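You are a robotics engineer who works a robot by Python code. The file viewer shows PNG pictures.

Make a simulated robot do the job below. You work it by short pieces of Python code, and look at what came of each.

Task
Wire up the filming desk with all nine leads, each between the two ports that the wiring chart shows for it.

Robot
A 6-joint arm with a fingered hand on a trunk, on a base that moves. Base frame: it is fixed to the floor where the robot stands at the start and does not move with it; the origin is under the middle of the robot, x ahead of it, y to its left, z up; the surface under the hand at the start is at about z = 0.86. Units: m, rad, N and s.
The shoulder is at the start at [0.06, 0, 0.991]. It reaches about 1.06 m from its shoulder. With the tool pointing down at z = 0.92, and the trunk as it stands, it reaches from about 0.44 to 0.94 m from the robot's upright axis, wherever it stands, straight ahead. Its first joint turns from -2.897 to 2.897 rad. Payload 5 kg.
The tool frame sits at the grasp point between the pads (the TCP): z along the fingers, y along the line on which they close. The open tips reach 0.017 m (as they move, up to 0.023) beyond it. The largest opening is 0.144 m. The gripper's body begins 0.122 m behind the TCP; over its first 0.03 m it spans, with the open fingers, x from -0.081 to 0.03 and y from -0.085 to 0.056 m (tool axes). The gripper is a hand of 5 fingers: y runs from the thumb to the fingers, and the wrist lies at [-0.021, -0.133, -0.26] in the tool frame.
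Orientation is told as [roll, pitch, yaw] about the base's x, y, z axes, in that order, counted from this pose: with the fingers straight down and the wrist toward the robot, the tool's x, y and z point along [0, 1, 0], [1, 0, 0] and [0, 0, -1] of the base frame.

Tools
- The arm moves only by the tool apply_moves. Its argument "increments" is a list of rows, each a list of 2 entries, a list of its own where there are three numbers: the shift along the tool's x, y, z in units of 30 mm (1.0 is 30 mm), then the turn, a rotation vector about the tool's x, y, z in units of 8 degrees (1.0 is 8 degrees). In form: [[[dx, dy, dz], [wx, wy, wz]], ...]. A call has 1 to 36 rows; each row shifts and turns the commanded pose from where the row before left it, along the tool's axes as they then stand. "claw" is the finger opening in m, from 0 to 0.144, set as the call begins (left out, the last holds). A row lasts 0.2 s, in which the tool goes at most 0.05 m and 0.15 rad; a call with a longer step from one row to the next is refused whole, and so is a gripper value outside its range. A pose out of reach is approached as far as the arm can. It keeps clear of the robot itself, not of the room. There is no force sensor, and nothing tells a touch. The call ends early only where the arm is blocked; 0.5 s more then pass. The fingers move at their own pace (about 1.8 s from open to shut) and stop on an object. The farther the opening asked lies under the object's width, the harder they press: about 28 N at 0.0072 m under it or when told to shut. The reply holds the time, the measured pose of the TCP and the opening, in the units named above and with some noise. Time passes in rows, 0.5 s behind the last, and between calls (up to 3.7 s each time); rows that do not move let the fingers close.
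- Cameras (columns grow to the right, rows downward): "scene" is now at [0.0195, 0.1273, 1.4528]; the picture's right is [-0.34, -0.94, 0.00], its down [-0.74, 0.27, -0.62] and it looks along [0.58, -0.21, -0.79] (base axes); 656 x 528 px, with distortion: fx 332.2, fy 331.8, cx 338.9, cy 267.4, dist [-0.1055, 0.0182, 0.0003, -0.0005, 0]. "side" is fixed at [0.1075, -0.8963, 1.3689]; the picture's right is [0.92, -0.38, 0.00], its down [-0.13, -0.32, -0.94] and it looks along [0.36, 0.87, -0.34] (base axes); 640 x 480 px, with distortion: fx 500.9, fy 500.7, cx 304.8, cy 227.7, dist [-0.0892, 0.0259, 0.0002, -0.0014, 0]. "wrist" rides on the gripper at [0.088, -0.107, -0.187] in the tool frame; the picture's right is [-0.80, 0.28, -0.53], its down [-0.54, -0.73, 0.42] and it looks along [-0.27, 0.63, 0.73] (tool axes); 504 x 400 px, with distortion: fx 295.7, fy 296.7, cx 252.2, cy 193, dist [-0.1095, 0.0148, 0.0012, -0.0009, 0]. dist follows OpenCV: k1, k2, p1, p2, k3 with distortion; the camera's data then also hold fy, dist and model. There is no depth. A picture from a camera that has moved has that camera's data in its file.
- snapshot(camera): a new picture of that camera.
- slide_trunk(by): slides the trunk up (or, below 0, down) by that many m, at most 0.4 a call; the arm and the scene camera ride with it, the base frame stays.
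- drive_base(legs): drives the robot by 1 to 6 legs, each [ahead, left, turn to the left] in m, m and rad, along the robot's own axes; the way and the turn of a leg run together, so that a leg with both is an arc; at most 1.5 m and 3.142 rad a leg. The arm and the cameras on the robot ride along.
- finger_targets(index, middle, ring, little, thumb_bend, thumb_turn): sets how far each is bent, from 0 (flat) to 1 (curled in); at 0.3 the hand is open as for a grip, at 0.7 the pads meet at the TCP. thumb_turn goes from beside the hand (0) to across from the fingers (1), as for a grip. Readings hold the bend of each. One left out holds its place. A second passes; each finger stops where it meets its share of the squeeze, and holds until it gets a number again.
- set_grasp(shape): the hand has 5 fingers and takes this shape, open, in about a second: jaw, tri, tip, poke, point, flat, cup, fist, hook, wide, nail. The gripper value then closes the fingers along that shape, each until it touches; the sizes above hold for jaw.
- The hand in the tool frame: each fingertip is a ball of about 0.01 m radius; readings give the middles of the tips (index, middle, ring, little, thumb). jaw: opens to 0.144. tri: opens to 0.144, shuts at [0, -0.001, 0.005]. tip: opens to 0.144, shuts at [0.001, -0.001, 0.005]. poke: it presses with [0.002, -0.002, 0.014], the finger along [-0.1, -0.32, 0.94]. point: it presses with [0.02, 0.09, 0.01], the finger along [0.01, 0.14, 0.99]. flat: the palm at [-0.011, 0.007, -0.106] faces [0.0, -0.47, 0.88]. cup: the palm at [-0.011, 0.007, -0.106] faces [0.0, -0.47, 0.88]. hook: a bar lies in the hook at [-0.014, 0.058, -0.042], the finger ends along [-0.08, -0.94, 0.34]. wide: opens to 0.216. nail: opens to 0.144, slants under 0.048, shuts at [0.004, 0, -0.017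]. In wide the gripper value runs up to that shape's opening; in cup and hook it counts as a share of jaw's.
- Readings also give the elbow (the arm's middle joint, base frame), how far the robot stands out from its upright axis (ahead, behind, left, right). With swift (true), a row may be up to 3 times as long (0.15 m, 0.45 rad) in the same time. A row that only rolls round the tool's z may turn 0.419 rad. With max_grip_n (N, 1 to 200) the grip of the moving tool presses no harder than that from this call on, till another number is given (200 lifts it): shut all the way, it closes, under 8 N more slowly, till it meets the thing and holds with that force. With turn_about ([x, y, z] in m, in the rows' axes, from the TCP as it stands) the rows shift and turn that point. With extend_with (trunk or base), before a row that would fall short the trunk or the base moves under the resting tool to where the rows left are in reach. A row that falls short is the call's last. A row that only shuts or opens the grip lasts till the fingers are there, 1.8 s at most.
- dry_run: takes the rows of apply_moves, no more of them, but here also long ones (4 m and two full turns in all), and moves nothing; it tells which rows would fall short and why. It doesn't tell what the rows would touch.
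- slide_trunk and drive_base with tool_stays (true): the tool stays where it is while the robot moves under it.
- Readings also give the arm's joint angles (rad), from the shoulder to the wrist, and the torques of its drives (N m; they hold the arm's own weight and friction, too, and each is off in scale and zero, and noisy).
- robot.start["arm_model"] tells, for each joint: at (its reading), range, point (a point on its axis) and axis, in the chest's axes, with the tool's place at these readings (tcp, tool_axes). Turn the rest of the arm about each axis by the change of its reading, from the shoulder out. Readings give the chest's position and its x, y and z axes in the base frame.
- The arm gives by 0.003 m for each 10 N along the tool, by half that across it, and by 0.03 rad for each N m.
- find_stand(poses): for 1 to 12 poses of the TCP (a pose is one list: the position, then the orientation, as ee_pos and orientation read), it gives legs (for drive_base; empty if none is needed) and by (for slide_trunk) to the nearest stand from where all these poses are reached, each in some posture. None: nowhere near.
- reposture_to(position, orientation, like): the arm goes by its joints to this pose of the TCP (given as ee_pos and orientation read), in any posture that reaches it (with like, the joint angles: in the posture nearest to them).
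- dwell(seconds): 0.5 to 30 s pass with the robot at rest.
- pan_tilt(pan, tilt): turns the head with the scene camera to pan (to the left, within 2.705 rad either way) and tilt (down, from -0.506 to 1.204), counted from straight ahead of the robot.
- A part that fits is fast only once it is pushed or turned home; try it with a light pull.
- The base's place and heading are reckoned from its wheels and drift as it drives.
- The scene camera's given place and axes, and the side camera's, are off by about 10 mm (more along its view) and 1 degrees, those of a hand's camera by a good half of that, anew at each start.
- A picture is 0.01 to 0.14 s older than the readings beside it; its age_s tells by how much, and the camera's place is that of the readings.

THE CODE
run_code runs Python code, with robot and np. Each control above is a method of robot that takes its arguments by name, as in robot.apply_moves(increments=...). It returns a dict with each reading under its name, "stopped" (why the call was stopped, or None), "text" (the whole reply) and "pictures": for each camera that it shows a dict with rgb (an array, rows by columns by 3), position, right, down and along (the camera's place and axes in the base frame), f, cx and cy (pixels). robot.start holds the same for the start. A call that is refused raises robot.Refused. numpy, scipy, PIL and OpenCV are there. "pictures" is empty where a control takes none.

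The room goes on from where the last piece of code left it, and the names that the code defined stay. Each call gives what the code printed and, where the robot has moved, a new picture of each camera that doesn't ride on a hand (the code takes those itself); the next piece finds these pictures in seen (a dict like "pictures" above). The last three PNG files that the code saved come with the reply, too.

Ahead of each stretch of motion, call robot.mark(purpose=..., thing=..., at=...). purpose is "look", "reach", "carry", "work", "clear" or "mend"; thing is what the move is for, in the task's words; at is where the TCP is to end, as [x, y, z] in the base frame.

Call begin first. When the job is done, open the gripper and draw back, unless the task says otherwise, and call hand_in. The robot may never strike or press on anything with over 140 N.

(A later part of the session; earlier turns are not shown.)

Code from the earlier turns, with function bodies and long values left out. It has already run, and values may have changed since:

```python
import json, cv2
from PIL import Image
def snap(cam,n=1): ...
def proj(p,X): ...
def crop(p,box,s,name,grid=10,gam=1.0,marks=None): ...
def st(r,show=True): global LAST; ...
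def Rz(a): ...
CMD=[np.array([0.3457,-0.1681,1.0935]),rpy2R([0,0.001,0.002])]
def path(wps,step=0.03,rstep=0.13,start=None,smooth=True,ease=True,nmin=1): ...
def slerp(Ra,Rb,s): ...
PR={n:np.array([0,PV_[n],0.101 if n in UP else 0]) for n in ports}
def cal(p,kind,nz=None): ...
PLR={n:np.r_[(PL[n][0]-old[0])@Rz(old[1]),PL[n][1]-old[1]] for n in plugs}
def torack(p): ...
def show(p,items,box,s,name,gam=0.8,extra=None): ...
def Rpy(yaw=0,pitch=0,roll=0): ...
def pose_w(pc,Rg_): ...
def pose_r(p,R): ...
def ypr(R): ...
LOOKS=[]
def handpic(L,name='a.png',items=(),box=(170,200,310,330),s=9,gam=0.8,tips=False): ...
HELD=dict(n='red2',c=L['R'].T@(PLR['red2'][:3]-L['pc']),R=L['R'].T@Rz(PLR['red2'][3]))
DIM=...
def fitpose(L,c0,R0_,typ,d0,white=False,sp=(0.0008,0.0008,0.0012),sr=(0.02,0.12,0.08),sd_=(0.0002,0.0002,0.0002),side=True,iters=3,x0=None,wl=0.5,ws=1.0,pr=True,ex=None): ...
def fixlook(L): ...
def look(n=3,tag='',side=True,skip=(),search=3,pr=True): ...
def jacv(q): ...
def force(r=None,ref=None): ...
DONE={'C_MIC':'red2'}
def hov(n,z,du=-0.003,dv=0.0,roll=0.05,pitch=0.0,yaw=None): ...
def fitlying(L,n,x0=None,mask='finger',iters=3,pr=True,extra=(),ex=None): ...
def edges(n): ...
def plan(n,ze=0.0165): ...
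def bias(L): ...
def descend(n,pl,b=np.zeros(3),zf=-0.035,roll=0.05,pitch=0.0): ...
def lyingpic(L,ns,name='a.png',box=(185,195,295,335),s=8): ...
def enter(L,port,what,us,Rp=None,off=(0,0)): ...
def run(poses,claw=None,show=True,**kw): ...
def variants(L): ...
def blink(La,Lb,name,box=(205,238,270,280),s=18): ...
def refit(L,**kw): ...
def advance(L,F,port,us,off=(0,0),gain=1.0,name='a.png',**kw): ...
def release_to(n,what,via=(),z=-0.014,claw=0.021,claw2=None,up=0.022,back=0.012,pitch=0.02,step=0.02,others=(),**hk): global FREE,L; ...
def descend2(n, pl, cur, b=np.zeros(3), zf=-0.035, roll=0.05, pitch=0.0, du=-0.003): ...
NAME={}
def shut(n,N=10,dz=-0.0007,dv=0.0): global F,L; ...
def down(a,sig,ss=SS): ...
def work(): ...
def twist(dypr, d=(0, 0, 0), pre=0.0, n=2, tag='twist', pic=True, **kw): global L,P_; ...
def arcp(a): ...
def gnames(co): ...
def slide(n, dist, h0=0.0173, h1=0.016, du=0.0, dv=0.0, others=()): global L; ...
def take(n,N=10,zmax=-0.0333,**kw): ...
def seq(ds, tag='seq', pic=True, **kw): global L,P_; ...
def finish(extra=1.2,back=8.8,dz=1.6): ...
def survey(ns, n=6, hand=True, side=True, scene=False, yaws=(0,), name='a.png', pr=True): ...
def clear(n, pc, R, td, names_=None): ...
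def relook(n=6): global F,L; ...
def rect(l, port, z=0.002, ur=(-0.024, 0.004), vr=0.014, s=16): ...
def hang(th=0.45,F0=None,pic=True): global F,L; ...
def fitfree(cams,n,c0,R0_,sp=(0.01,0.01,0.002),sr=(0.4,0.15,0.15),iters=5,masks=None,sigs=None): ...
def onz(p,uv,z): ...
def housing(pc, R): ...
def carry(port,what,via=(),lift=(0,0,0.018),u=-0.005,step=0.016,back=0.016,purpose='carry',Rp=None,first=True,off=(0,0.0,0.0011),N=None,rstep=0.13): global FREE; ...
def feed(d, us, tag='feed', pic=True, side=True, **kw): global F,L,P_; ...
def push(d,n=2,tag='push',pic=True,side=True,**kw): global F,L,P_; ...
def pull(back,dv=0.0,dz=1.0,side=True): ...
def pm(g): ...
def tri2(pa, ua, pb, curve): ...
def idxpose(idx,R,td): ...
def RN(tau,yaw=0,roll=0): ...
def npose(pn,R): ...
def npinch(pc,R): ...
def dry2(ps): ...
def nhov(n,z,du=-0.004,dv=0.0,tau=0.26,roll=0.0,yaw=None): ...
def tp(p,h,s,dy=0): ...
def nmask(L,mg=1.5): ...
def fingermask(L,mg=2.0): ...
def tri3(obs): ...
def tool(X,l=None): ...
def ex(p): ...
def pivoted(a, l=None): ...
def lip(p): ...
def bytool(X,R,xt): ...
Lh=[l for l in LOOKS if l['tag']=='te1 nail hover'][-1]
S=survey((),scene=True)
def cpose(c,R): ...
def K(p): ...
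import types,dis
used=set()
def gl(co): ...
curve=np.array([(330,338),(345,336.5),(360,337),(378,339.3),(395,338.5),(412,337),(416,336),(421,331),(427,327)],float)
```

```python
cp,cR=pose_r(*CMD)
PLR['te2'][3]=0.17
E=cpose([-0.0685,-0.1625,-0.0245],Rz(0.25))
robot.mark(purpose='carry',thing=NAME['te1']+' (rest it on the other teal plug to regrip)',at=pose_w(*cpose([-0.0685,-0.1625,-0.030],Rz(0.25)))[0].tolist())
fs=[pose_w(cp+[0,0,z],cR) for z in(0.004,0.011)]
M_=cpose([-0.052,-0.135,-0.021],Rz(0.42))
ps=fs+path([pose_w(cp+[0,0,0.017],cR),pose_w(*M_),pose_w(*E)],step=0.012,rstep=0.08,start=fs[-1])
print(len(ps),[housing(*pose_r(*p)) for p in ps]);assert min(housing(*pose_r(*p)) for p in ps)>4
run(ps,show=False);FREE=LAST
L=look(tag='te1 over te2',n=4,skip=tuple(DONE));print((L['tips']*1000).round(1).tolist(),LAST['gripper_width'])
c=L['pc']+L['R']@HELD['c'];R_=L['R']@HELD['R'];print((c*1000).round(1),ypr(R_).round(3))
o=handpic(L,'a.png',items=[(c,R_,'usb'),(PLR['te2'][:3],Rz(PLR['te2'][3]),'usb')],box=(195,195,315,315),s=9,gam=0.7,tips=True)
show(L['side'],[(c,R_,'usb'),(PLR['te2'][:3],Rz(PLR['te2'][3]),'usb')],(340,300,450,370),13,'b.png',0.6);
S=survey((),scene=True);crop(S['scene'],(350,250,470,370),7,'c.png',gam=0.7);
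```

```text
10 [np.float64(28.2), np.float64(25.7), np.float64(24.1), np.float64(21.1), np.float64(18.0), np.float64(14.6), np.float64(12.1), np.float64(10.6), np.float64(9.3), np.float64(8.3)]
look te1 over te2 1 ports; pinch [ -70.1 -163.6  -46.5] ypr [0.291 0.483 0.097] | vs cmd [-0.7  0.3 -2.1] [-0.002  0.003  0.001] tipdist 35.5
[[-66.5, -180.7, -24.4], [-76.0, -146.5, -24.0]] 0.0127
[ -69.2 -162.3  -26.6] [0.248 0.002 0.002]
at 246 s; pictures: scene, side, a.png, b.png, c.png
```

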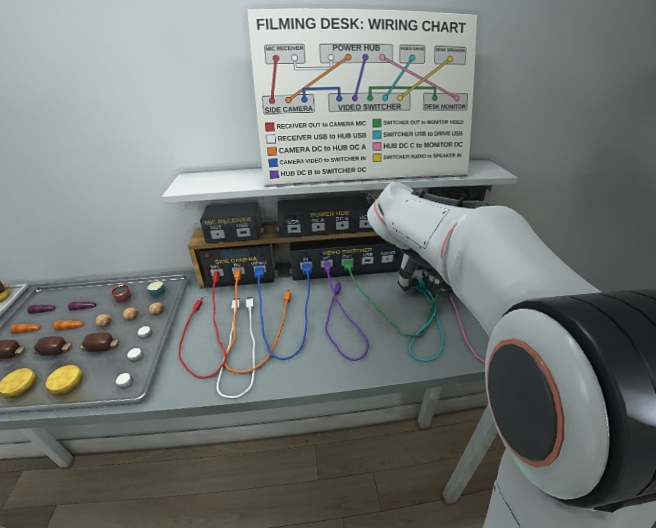

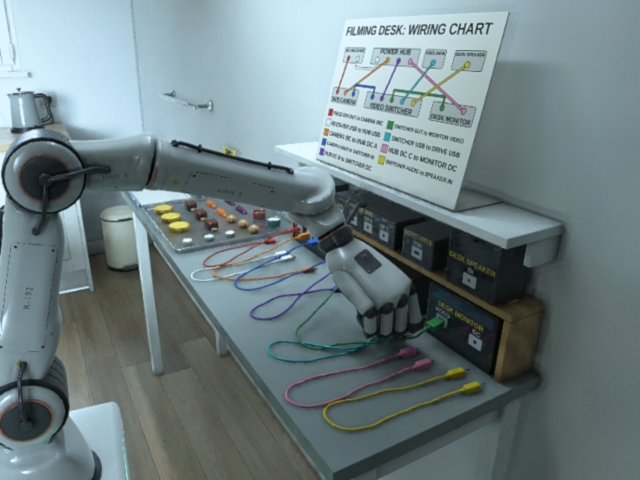

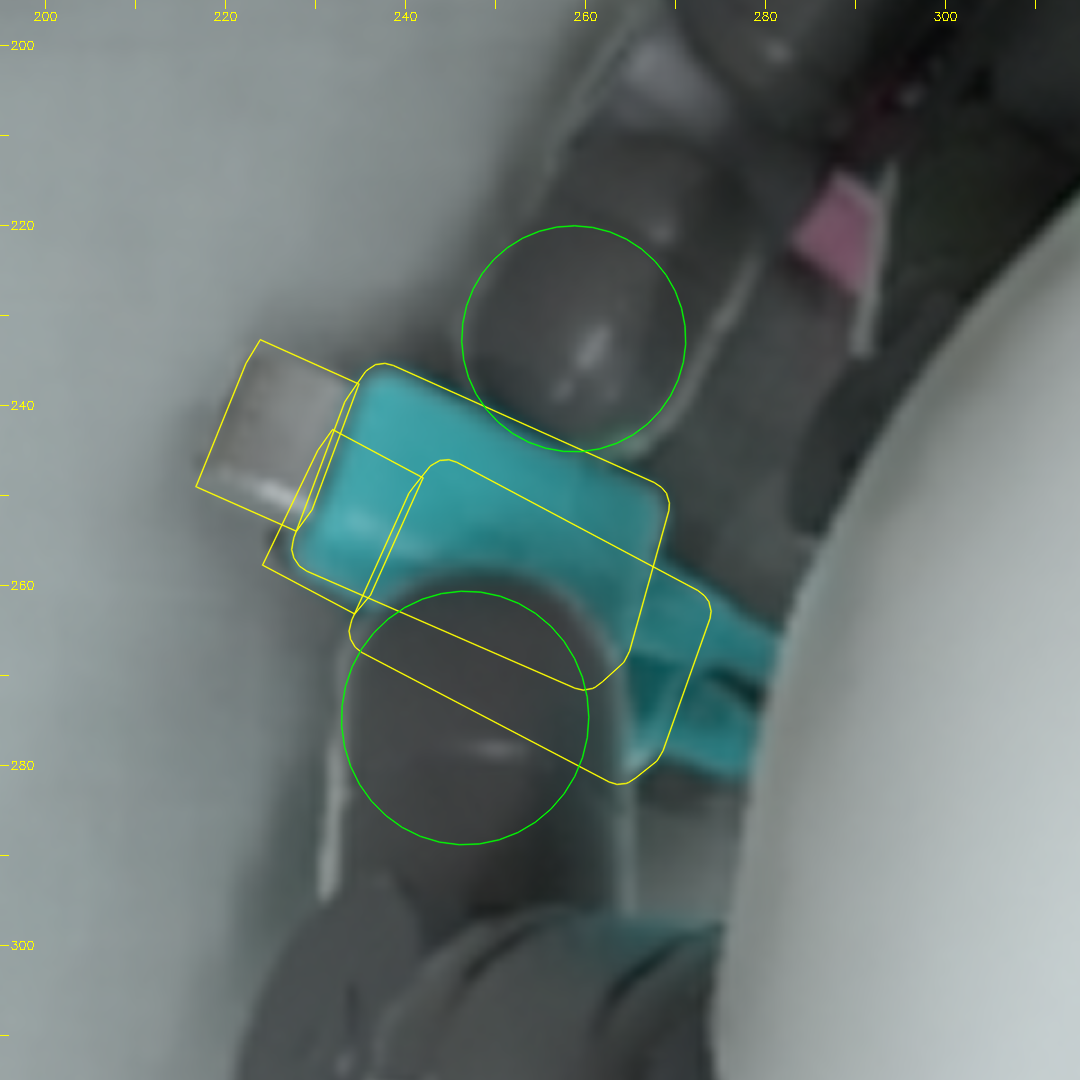

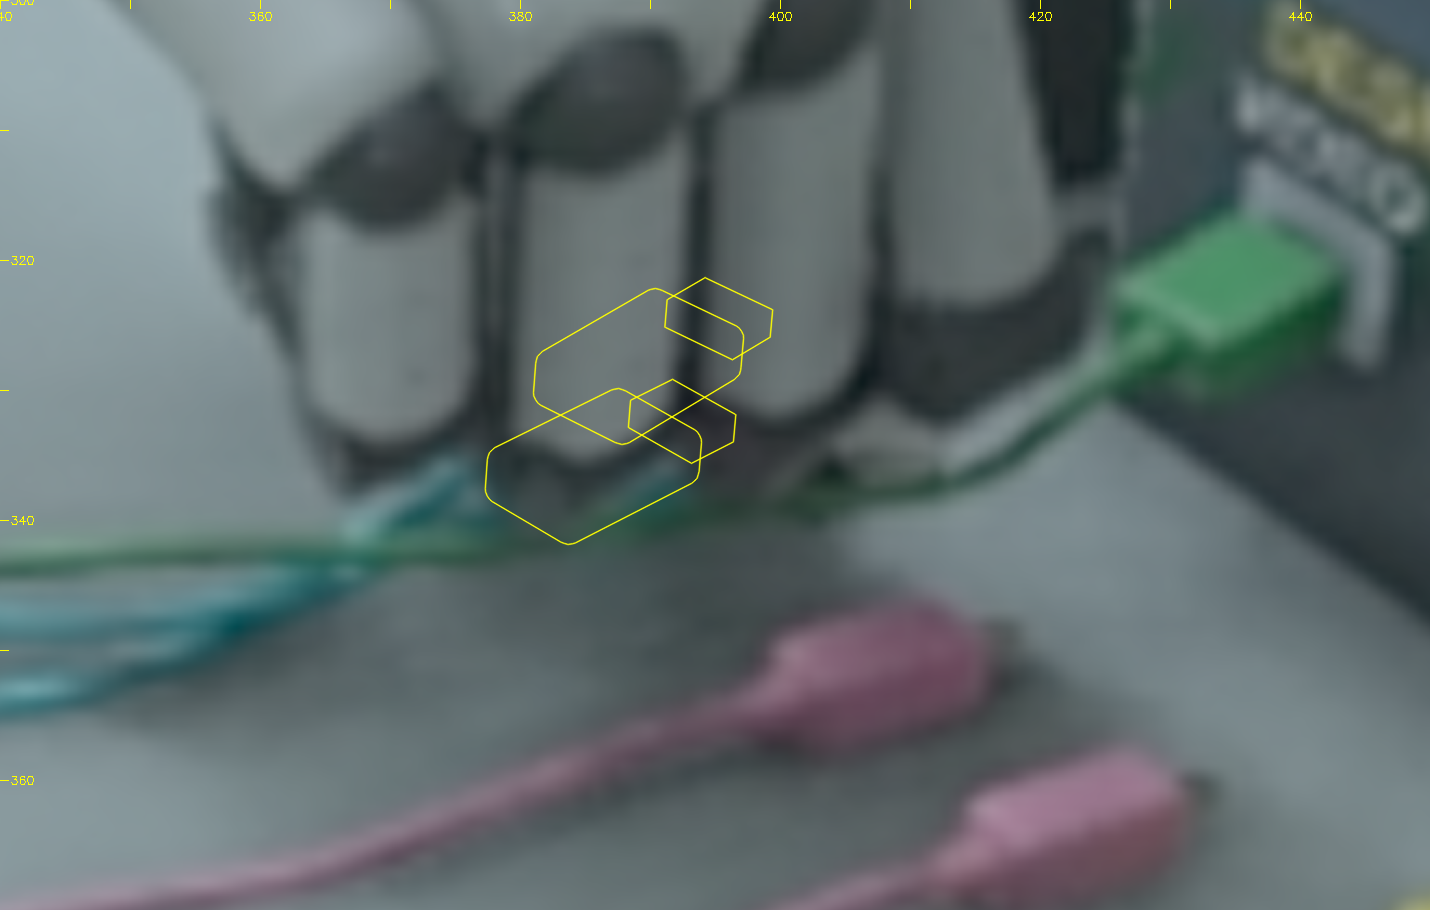

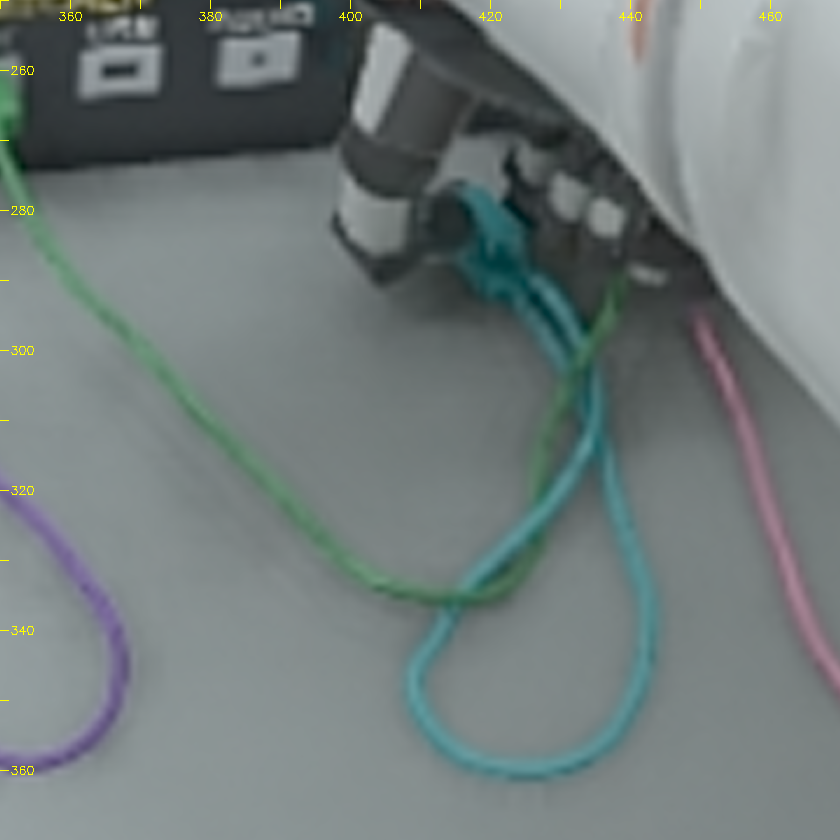

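```python
W=[cpose([-0.0745,-0.1665,-0.0245],Rz(0.25)),cpose([-0.0715,-0.1635,-0.0262],Rz(0.245)),cpose([-0.0703,-0.1622,-0.0282],Rz(0.24)),cpose([-0.070,-0.162,-0.0293],Rz(0.24))]
print([housing(*w) for w in W])
run([pose_w(*w) for w in W],show=False)
L=look(tag='te1 on te2',n=3,skip=tuple(DONE));print(force(),(L['tips']*1000).round(1).tolist(),LAST['gripper_width'])
c=L['pc']+L['R']@HELD['c'];R_=L['R']@HELD['R'];print((c*1000).round(1),ypr(R_).round(3))
o=handpic(L,'a.png',items=[(c,R_,'usb'),(PLR['te2'][:3],Rz(PLR['te2'][3]),'usb')],box=(195,195,315,315),s=9,gam=0.7,tips=True)
```

```text
[np.float64(14.1), np.float64(11.0), np.float64(10.1), np.float64(10.3)]
look te1 on te2 1 ports; pinch [ -71.  -163.6  -48.7] ypr [0.285 0.479 0.094] | vs cmd [-0.1 -0.2  0.5] [ 0.003 -0.002 -0.001] tipdist 34.3
[ 1.4  0.2 -3.8] [[-67.9, -179.5, -27.0], [-77.0, -146.4, -26.3]] 0.013
[ -70.2 -162.2  -28.8] [ 0.243 -0.002 -0.001]
at 247 s; pictures: scene, side, a.png
```

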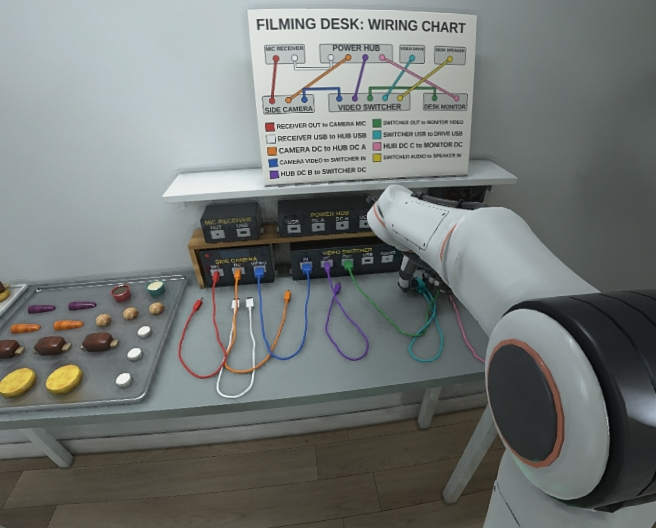

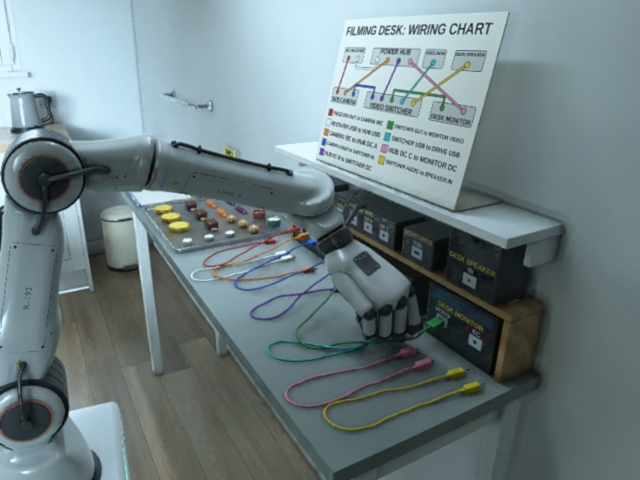

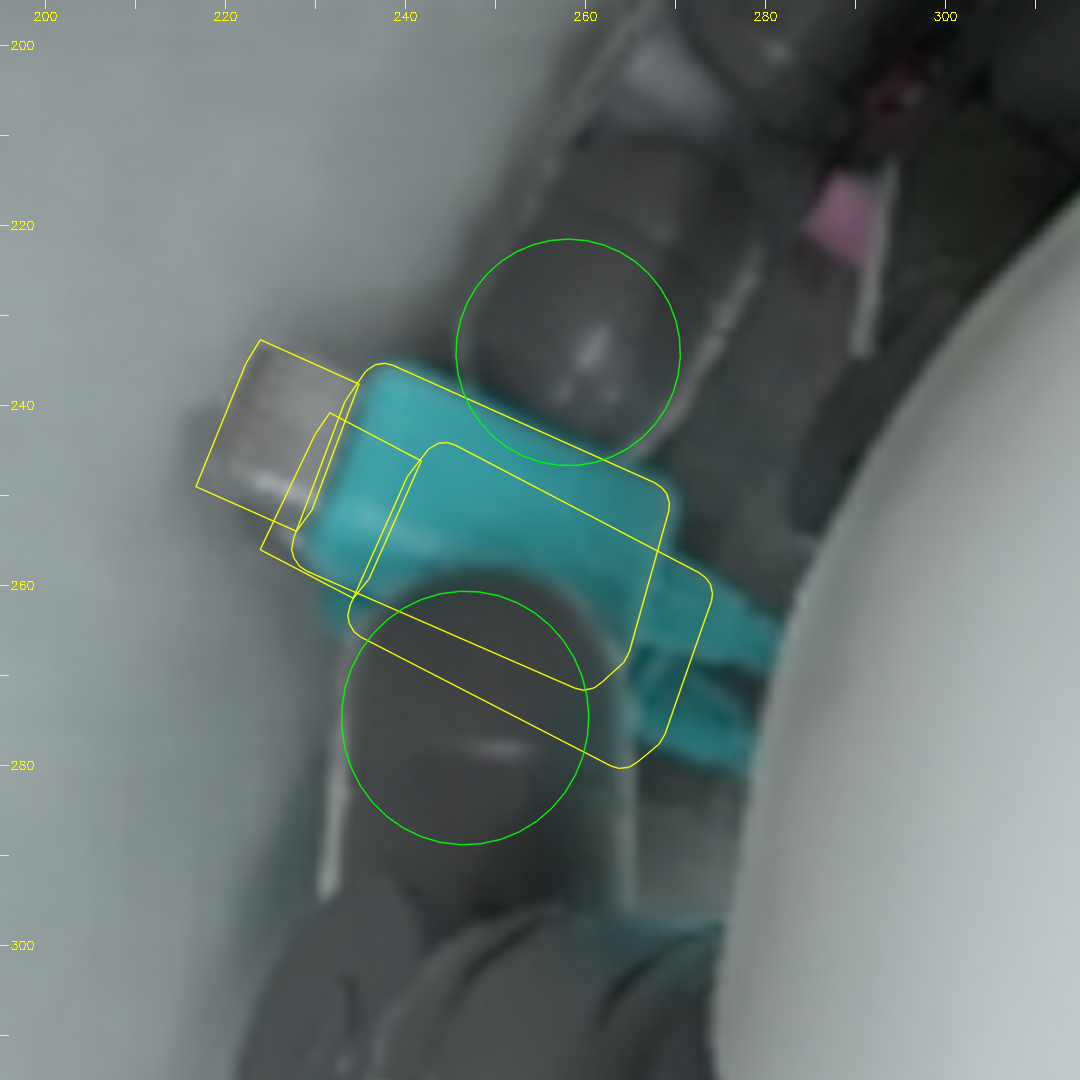

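```python
cp,cR=pose_r(*CMD)
robot.mark(purpose='clear',thing='let go of the teal plug on its rest',at=pose_w(cp+[-0.02,0,0.04],cR)[0].tolist())
run([pose_w(cp+[0,0,0.0006],cR)],claw=0.027,max_grip_n=20,show=False)
L=look(tag='te1 let go',n=4,skip=tuple(DONE));print(force(),(L['tips']*1000).round(1).tolist(),LAST['gripper_width'])
F=fitpose(L,np.array([-0.071,-0.1625,-0.0298]),Rz(0.24),'usb',DIM['usb'],sp=(0.004,0.004,0.0003),sr=(0.1,0.03,0.03),side=False)
o=handpic(L,'a.png',items=[(F['c'],F['R'],'usb')],box=(195,195,315,315),s=9,gam=0.7,tips=True)
```

```text
look te1 let go 2 ports; pinch [ -71.  -163.3  -50.6] ypr [0.285 0.481 0.096] | vs cmd [-0.1  0.1 -2. ] [0.002 0.001 0.001] tipdist 49.6
[ 0.9 -0.  -0.7] [[-67.7, -188.6, -30.3], [-78.9, -140.4, -26.7]] 0.0282
fit c [ -68.2 -165.4  -29.5] ypr [-0.054 -0.016 -0.015] TIP [ -45.4 -166.6  -29.1] d [ 2.6 -2.2  0.3] [-0.294 -0.016 -0.015] [0.3 0.2 0.1] cost 253.2 sd [0.18 0.23 0.29 0.02 0.02 0.02]
at 249 s; pictures: scene, side, a.png
```

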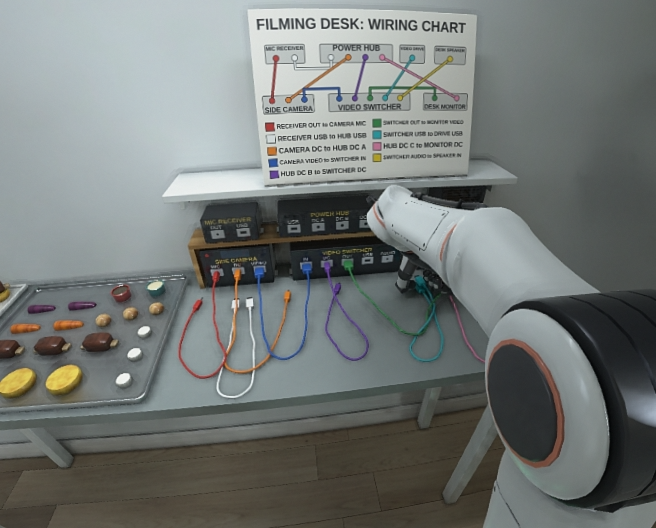

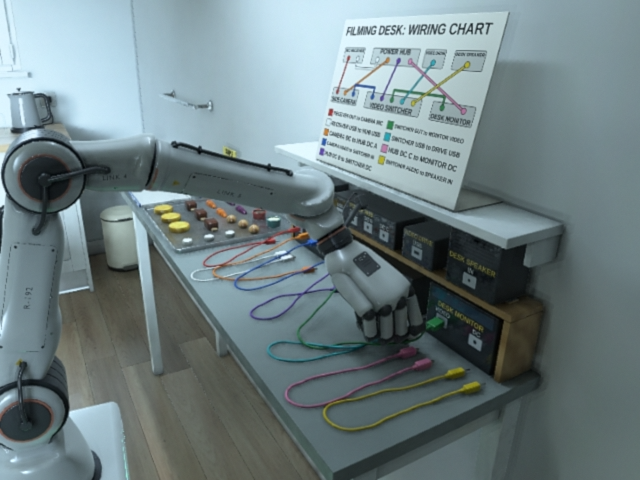

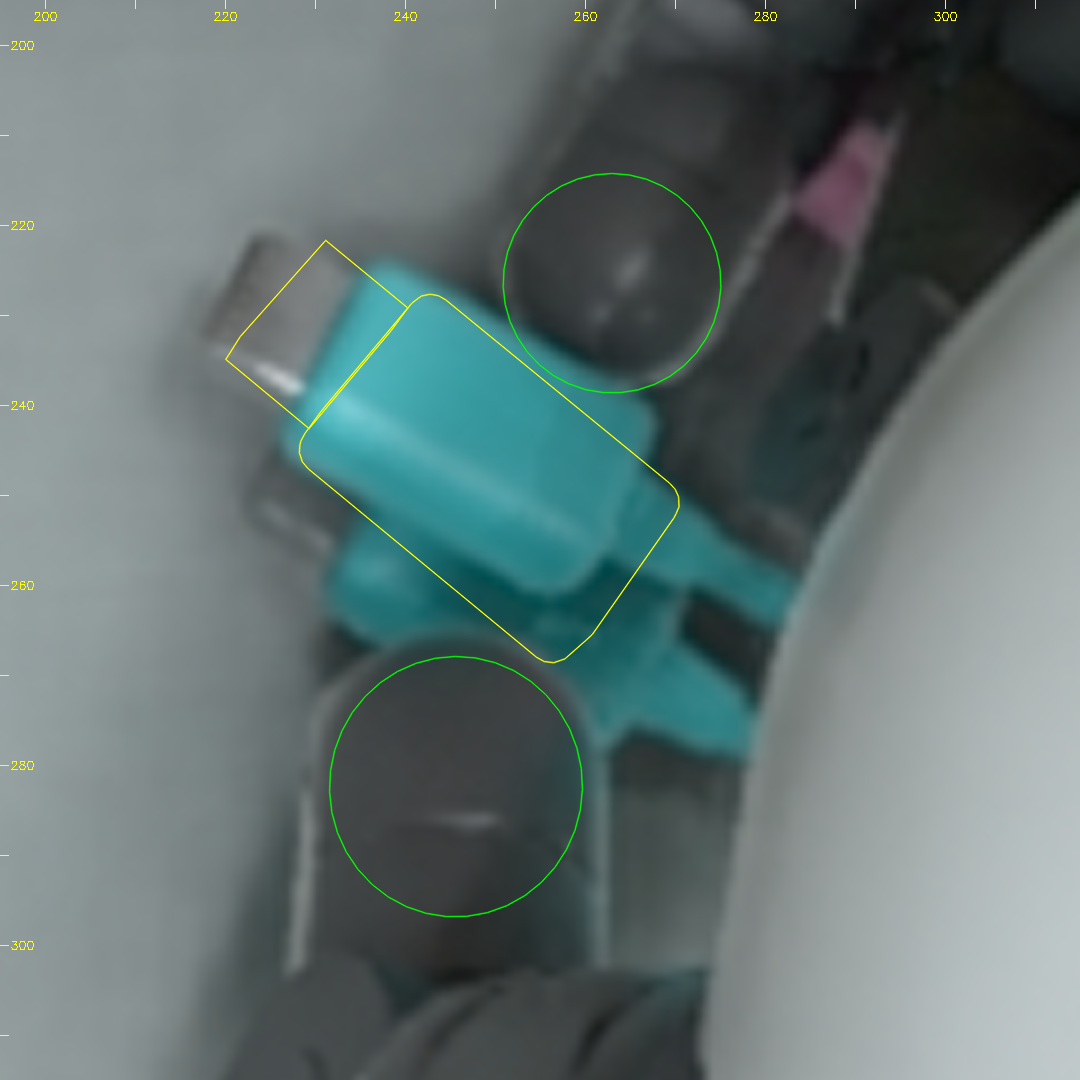

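```python
ex1=lambda g:(g[...,1]>247+(g[...,0]-228)*0.45)&(g[...,0]>230)|((g[...,0]>258)&(g[...,1]>247))
F=fitpose(L,np.array([-0.0665,-0.169,-0.0298]),Rz(0.13),'usb',DIM['usb'],sp=(0.004,0.004,0.0003),sr=(0.1,0.03,0.03),side=False,ex=ex1,iters=5,wl=1)
o=handpic(L,'a.png',items=[(F['c'],F['R'],'usb'),(np.array([-0.0748,-0.1615,-0.0389]),Rz(0.22),'usb')],box=(205,205,295,295),s=12,gam=0.7,tips=True)
print('tips in plug frame',(((L['tips']-F['c'])@F['R'])*1000).round(1).tolist())
S=survey((),scene=True);show(S['scene'],[(F['c'],F['R'],'usb'),(np.array([-0.0748,-0.1615,-0.0389]),Rz(0.22),'usb')],(395,260,455,320),14,'b.png',0.6);
```

```text
fit c [ -65.  -167.8  -29.5] ypr [ 0.15  -0.007 -0.017] TIP [ -42.5 -164.5  -29.4] d [1.5 1.2 0.3] [ 0.02  -0.007 -0.017] [0.1 0.2 0.1] cost 98.0 sd [0.15 0.23 0.28 0.01 0.02 0.02]
tips in plug frame [[-5.8, -20.1, -1.1], [-9.7, 29.1, 3.4]]
at 249 s; pictures: a.png, b.png
```

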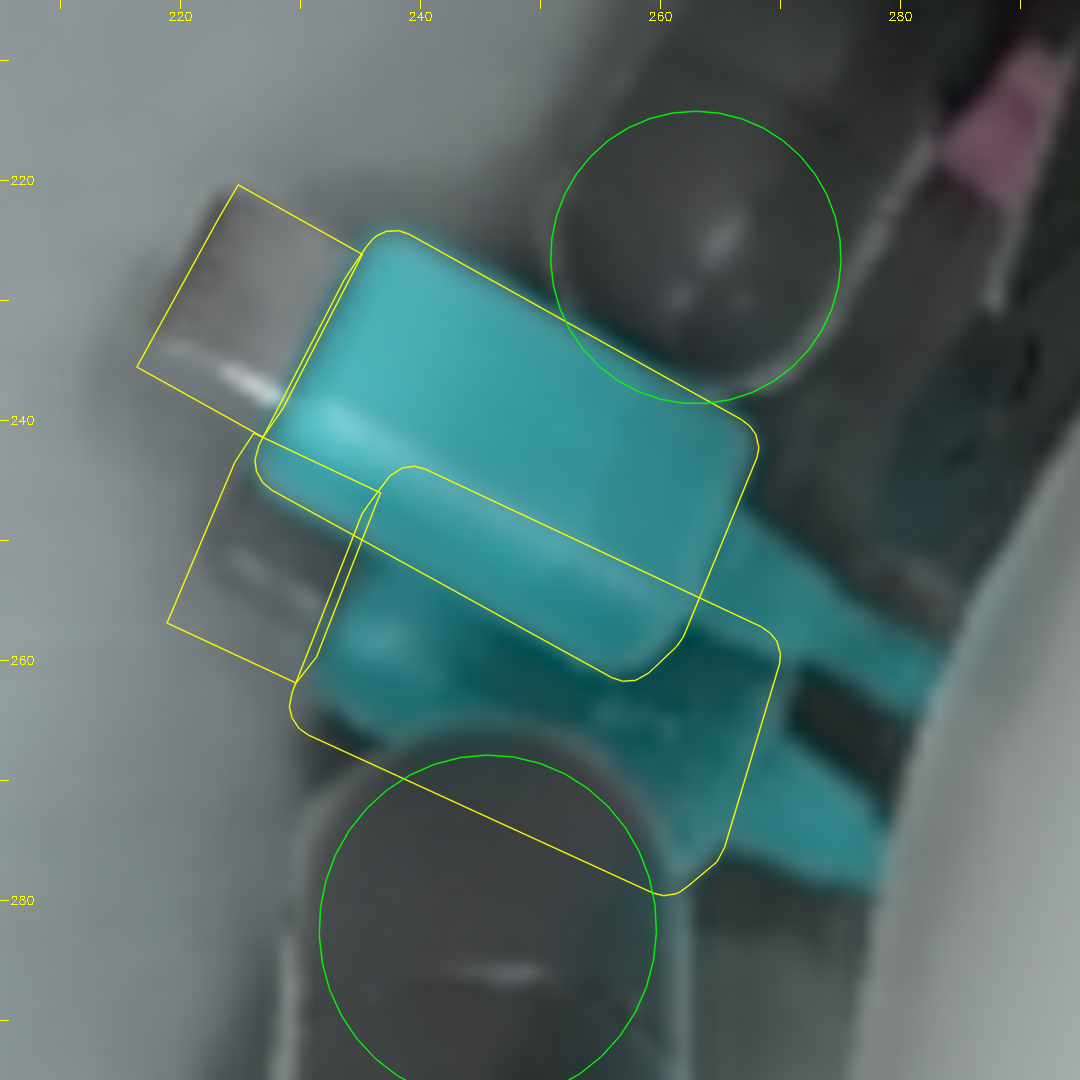

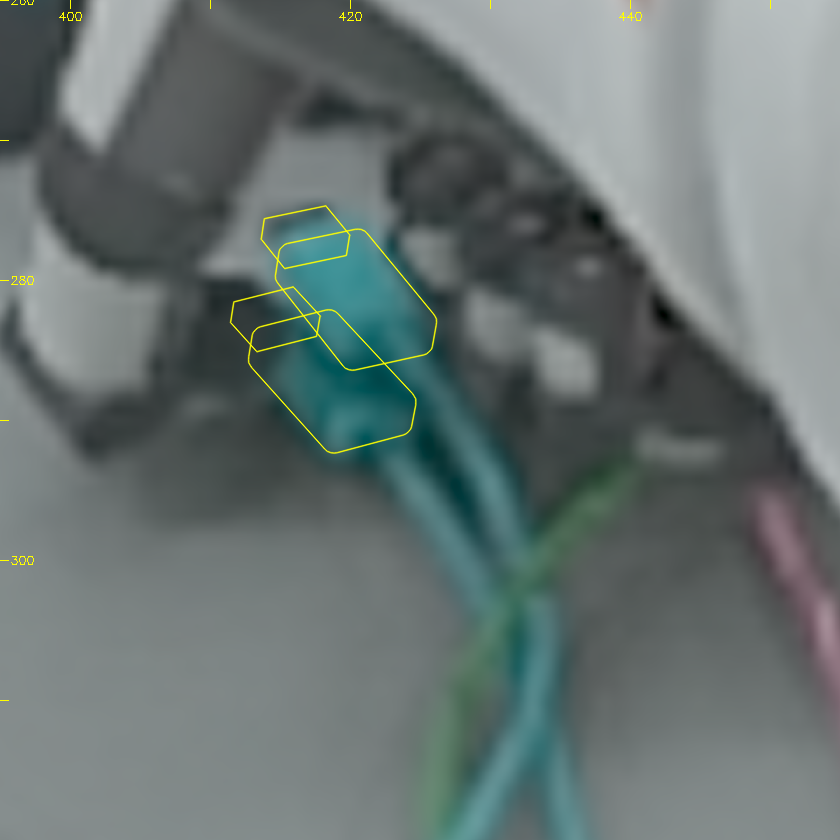

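```python
L=look(tag='te1 let go',n=8,skip=tuple(DONE))
for z0 in(-0.0295,-0.024):
    F=fitpose(L,np.array([-0.065,-0.1678+(z0+0.0295)*0.63,z0]),Rz(0.15),'usb',DIM['usb'],sp=(0.004,0.004,0.006),sr=(0.1,0.2,0.2),side=False,ex=ex1,iters=5,wl=1,sd_=(0.00005,)*3)
sc=torack(cal(snap('scene',10),'scene'))
it=[(F['c'],F['R'],'usb'),(np.array([-0.0758,-0.162,-0.0389]),Rz(0.2),'usb')]
o1=show(sc,[],(400,265,440,305),18,None,0.6);o2=show(sc,it,(400,265,440,305),18,None,0.6)
Image.fromarray(np.hstack([o1,o2])).save('a.png')
show(sc,[(PR['W_OUT']-[0.0142,0,0],np.eye(3),'vid'),(PR['W_DC']-[0.0142,0,0],np.eye(3),'dc')],(315,250,405,280),16,'b.png',0.6,extra=lambda o,b,s:[cv2.drawMarker(o,tuple(((proj(sc,PR[k])[0]-b[:2])*s).round().astype(int)),(255,0,0),0,15,1) for k in('W_USB','W_AUD')])
show(L['side'],it,(350,315,420,355),20,'c.png',0.5);
```

```text
look te1 let go 2 ports; pinch [ -71.  -163.3  -50.6] ypr [0.285 0.481 0.096] | vs cmd [-0.1  0.1 -2. ] [0.002 0.001 0.001] tipdist 49.6
fit c [ -64.9 -165.3  -25.3] ypr [ 0.173 -0.039 -0.018] TIP [ -42.6 -161.5  -24.4] d [-0.1  2.5  4.1] [ 0.023 -0.039 -0.018] [-0.  0.  0.] cost 98.3 sd [0.15 0.45 0.74 0.02 0.03 0.03]
fit c [ -64.9 -163.   -21.4] ypr [ 0.173 -0.053  0.01 ] TIP [ -42.6 -159.1  -20.2] d [-0.1  1.3  2.5] [ 0.023 -0.053  0.01 ] [-0. -0. -0.] cost 100.2 sd [0.14 0.46 0.77 0.01 0.02 0.03]
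at 249 s; pictures: a.png, b.png, c.png
```

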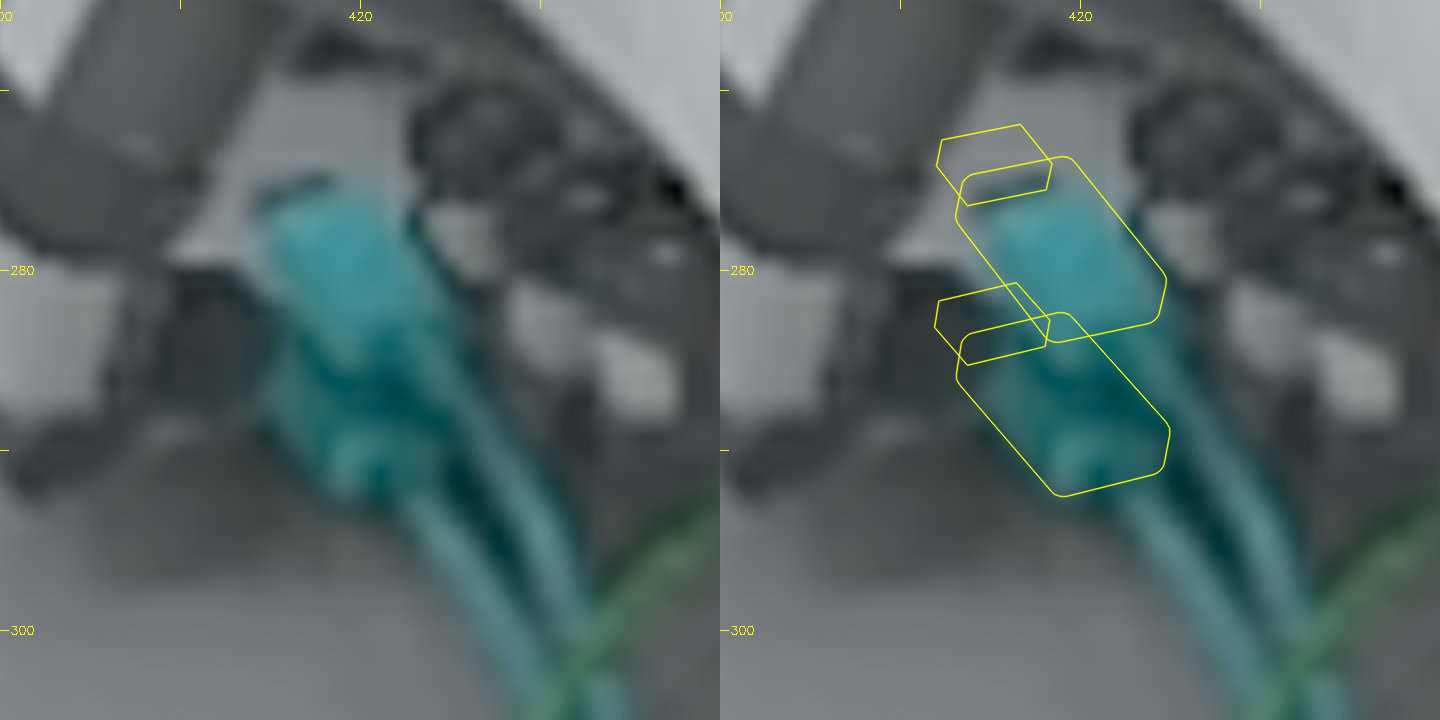

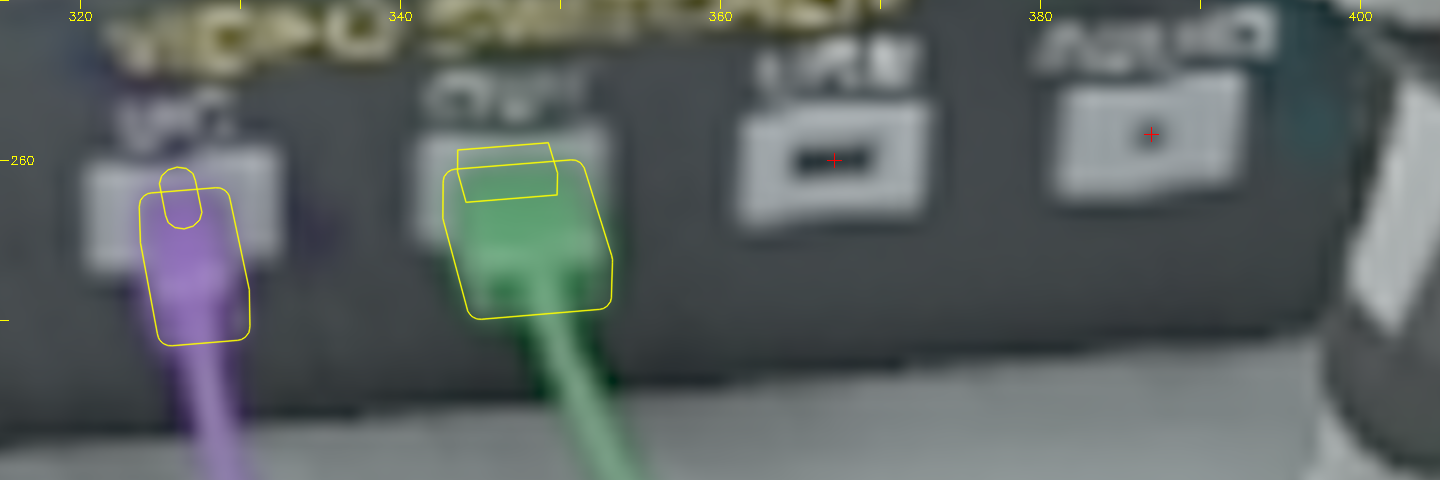

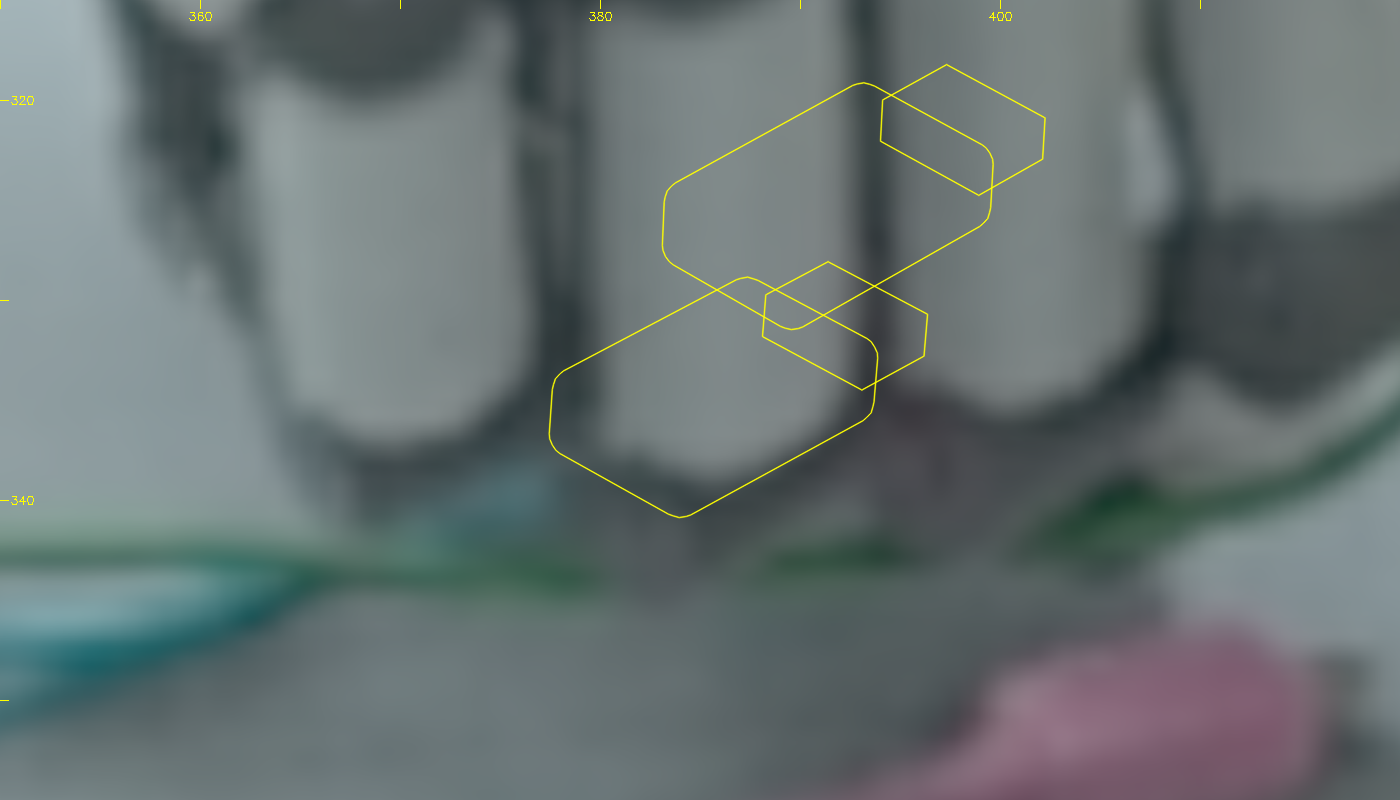

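```python
HELD.clear()
cp,cR=pose_r(*CMD)
Rt=Rpy(0.17,0.06,0.05);E=(np.array([-0.073,-0.166,0.004]),Rt)
robot.mark(purpose='clear',thing='let go of the teal plug on its rest, to regrip it',at=pose_w(*E)[0].tolist())
ps=path([pose_w(cp+[0,-0.0015,0.008],cR),pose_w(cp+[-0.001,-0.002,0.021],slerp(cR,Rt,0.15)),pose_w(*E)],step=0.014,rstep=0.12)
print(len(ps),[housing(*pose_r(*p)) for p in ps]);assert min(housing(*pose_r(*p)) for p in ps)>4
run(ps,show=False)
st(robot.set_grasp(shape='tip'),False)
L=look(tag='te1 tip wide',n=6,skip=tuple(DONE));print((L['tips']*1000).round(1).tolist())
sc=torack(cal(snap('scene',8),'scene'))
it=[(np.array([-0.065,-0.1653,-0.0253]),Rz(0.17),'usb'),(np.array([-0.0758,-0.162,-0.0389]),Rz(0.2),'usb')]
o=handpic(L,'a.png',items=it,box=(205,215,305,315),s=11,gam=0.7,tips=True)
show(sc,it,(400,265,450,315),16,'b.png',0.6)
show(L['side'],it,(350,315,420,355),20,'c.png',0.5);
```

```text
6 [np.float64(8.8), np.float64(19.0), np.float64(38.1), np.float64(58.8), np.float64(75.8), np.float64(89.2)]
look te1 tip wide 5 ports; pinch [ -72.8 -166.3    3.1] ypr [0.173 0.062 0.054] | vs cmd [ 0.2 -0.3 -0.9] [0.003 0.003 0.003] tipdist 160.8
[[-63.8, -246.0, 4.4], [-82.2, -86.3, 3.4]]
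at 264 s; pictures: scene, side, a.png, b.png, c.png
```

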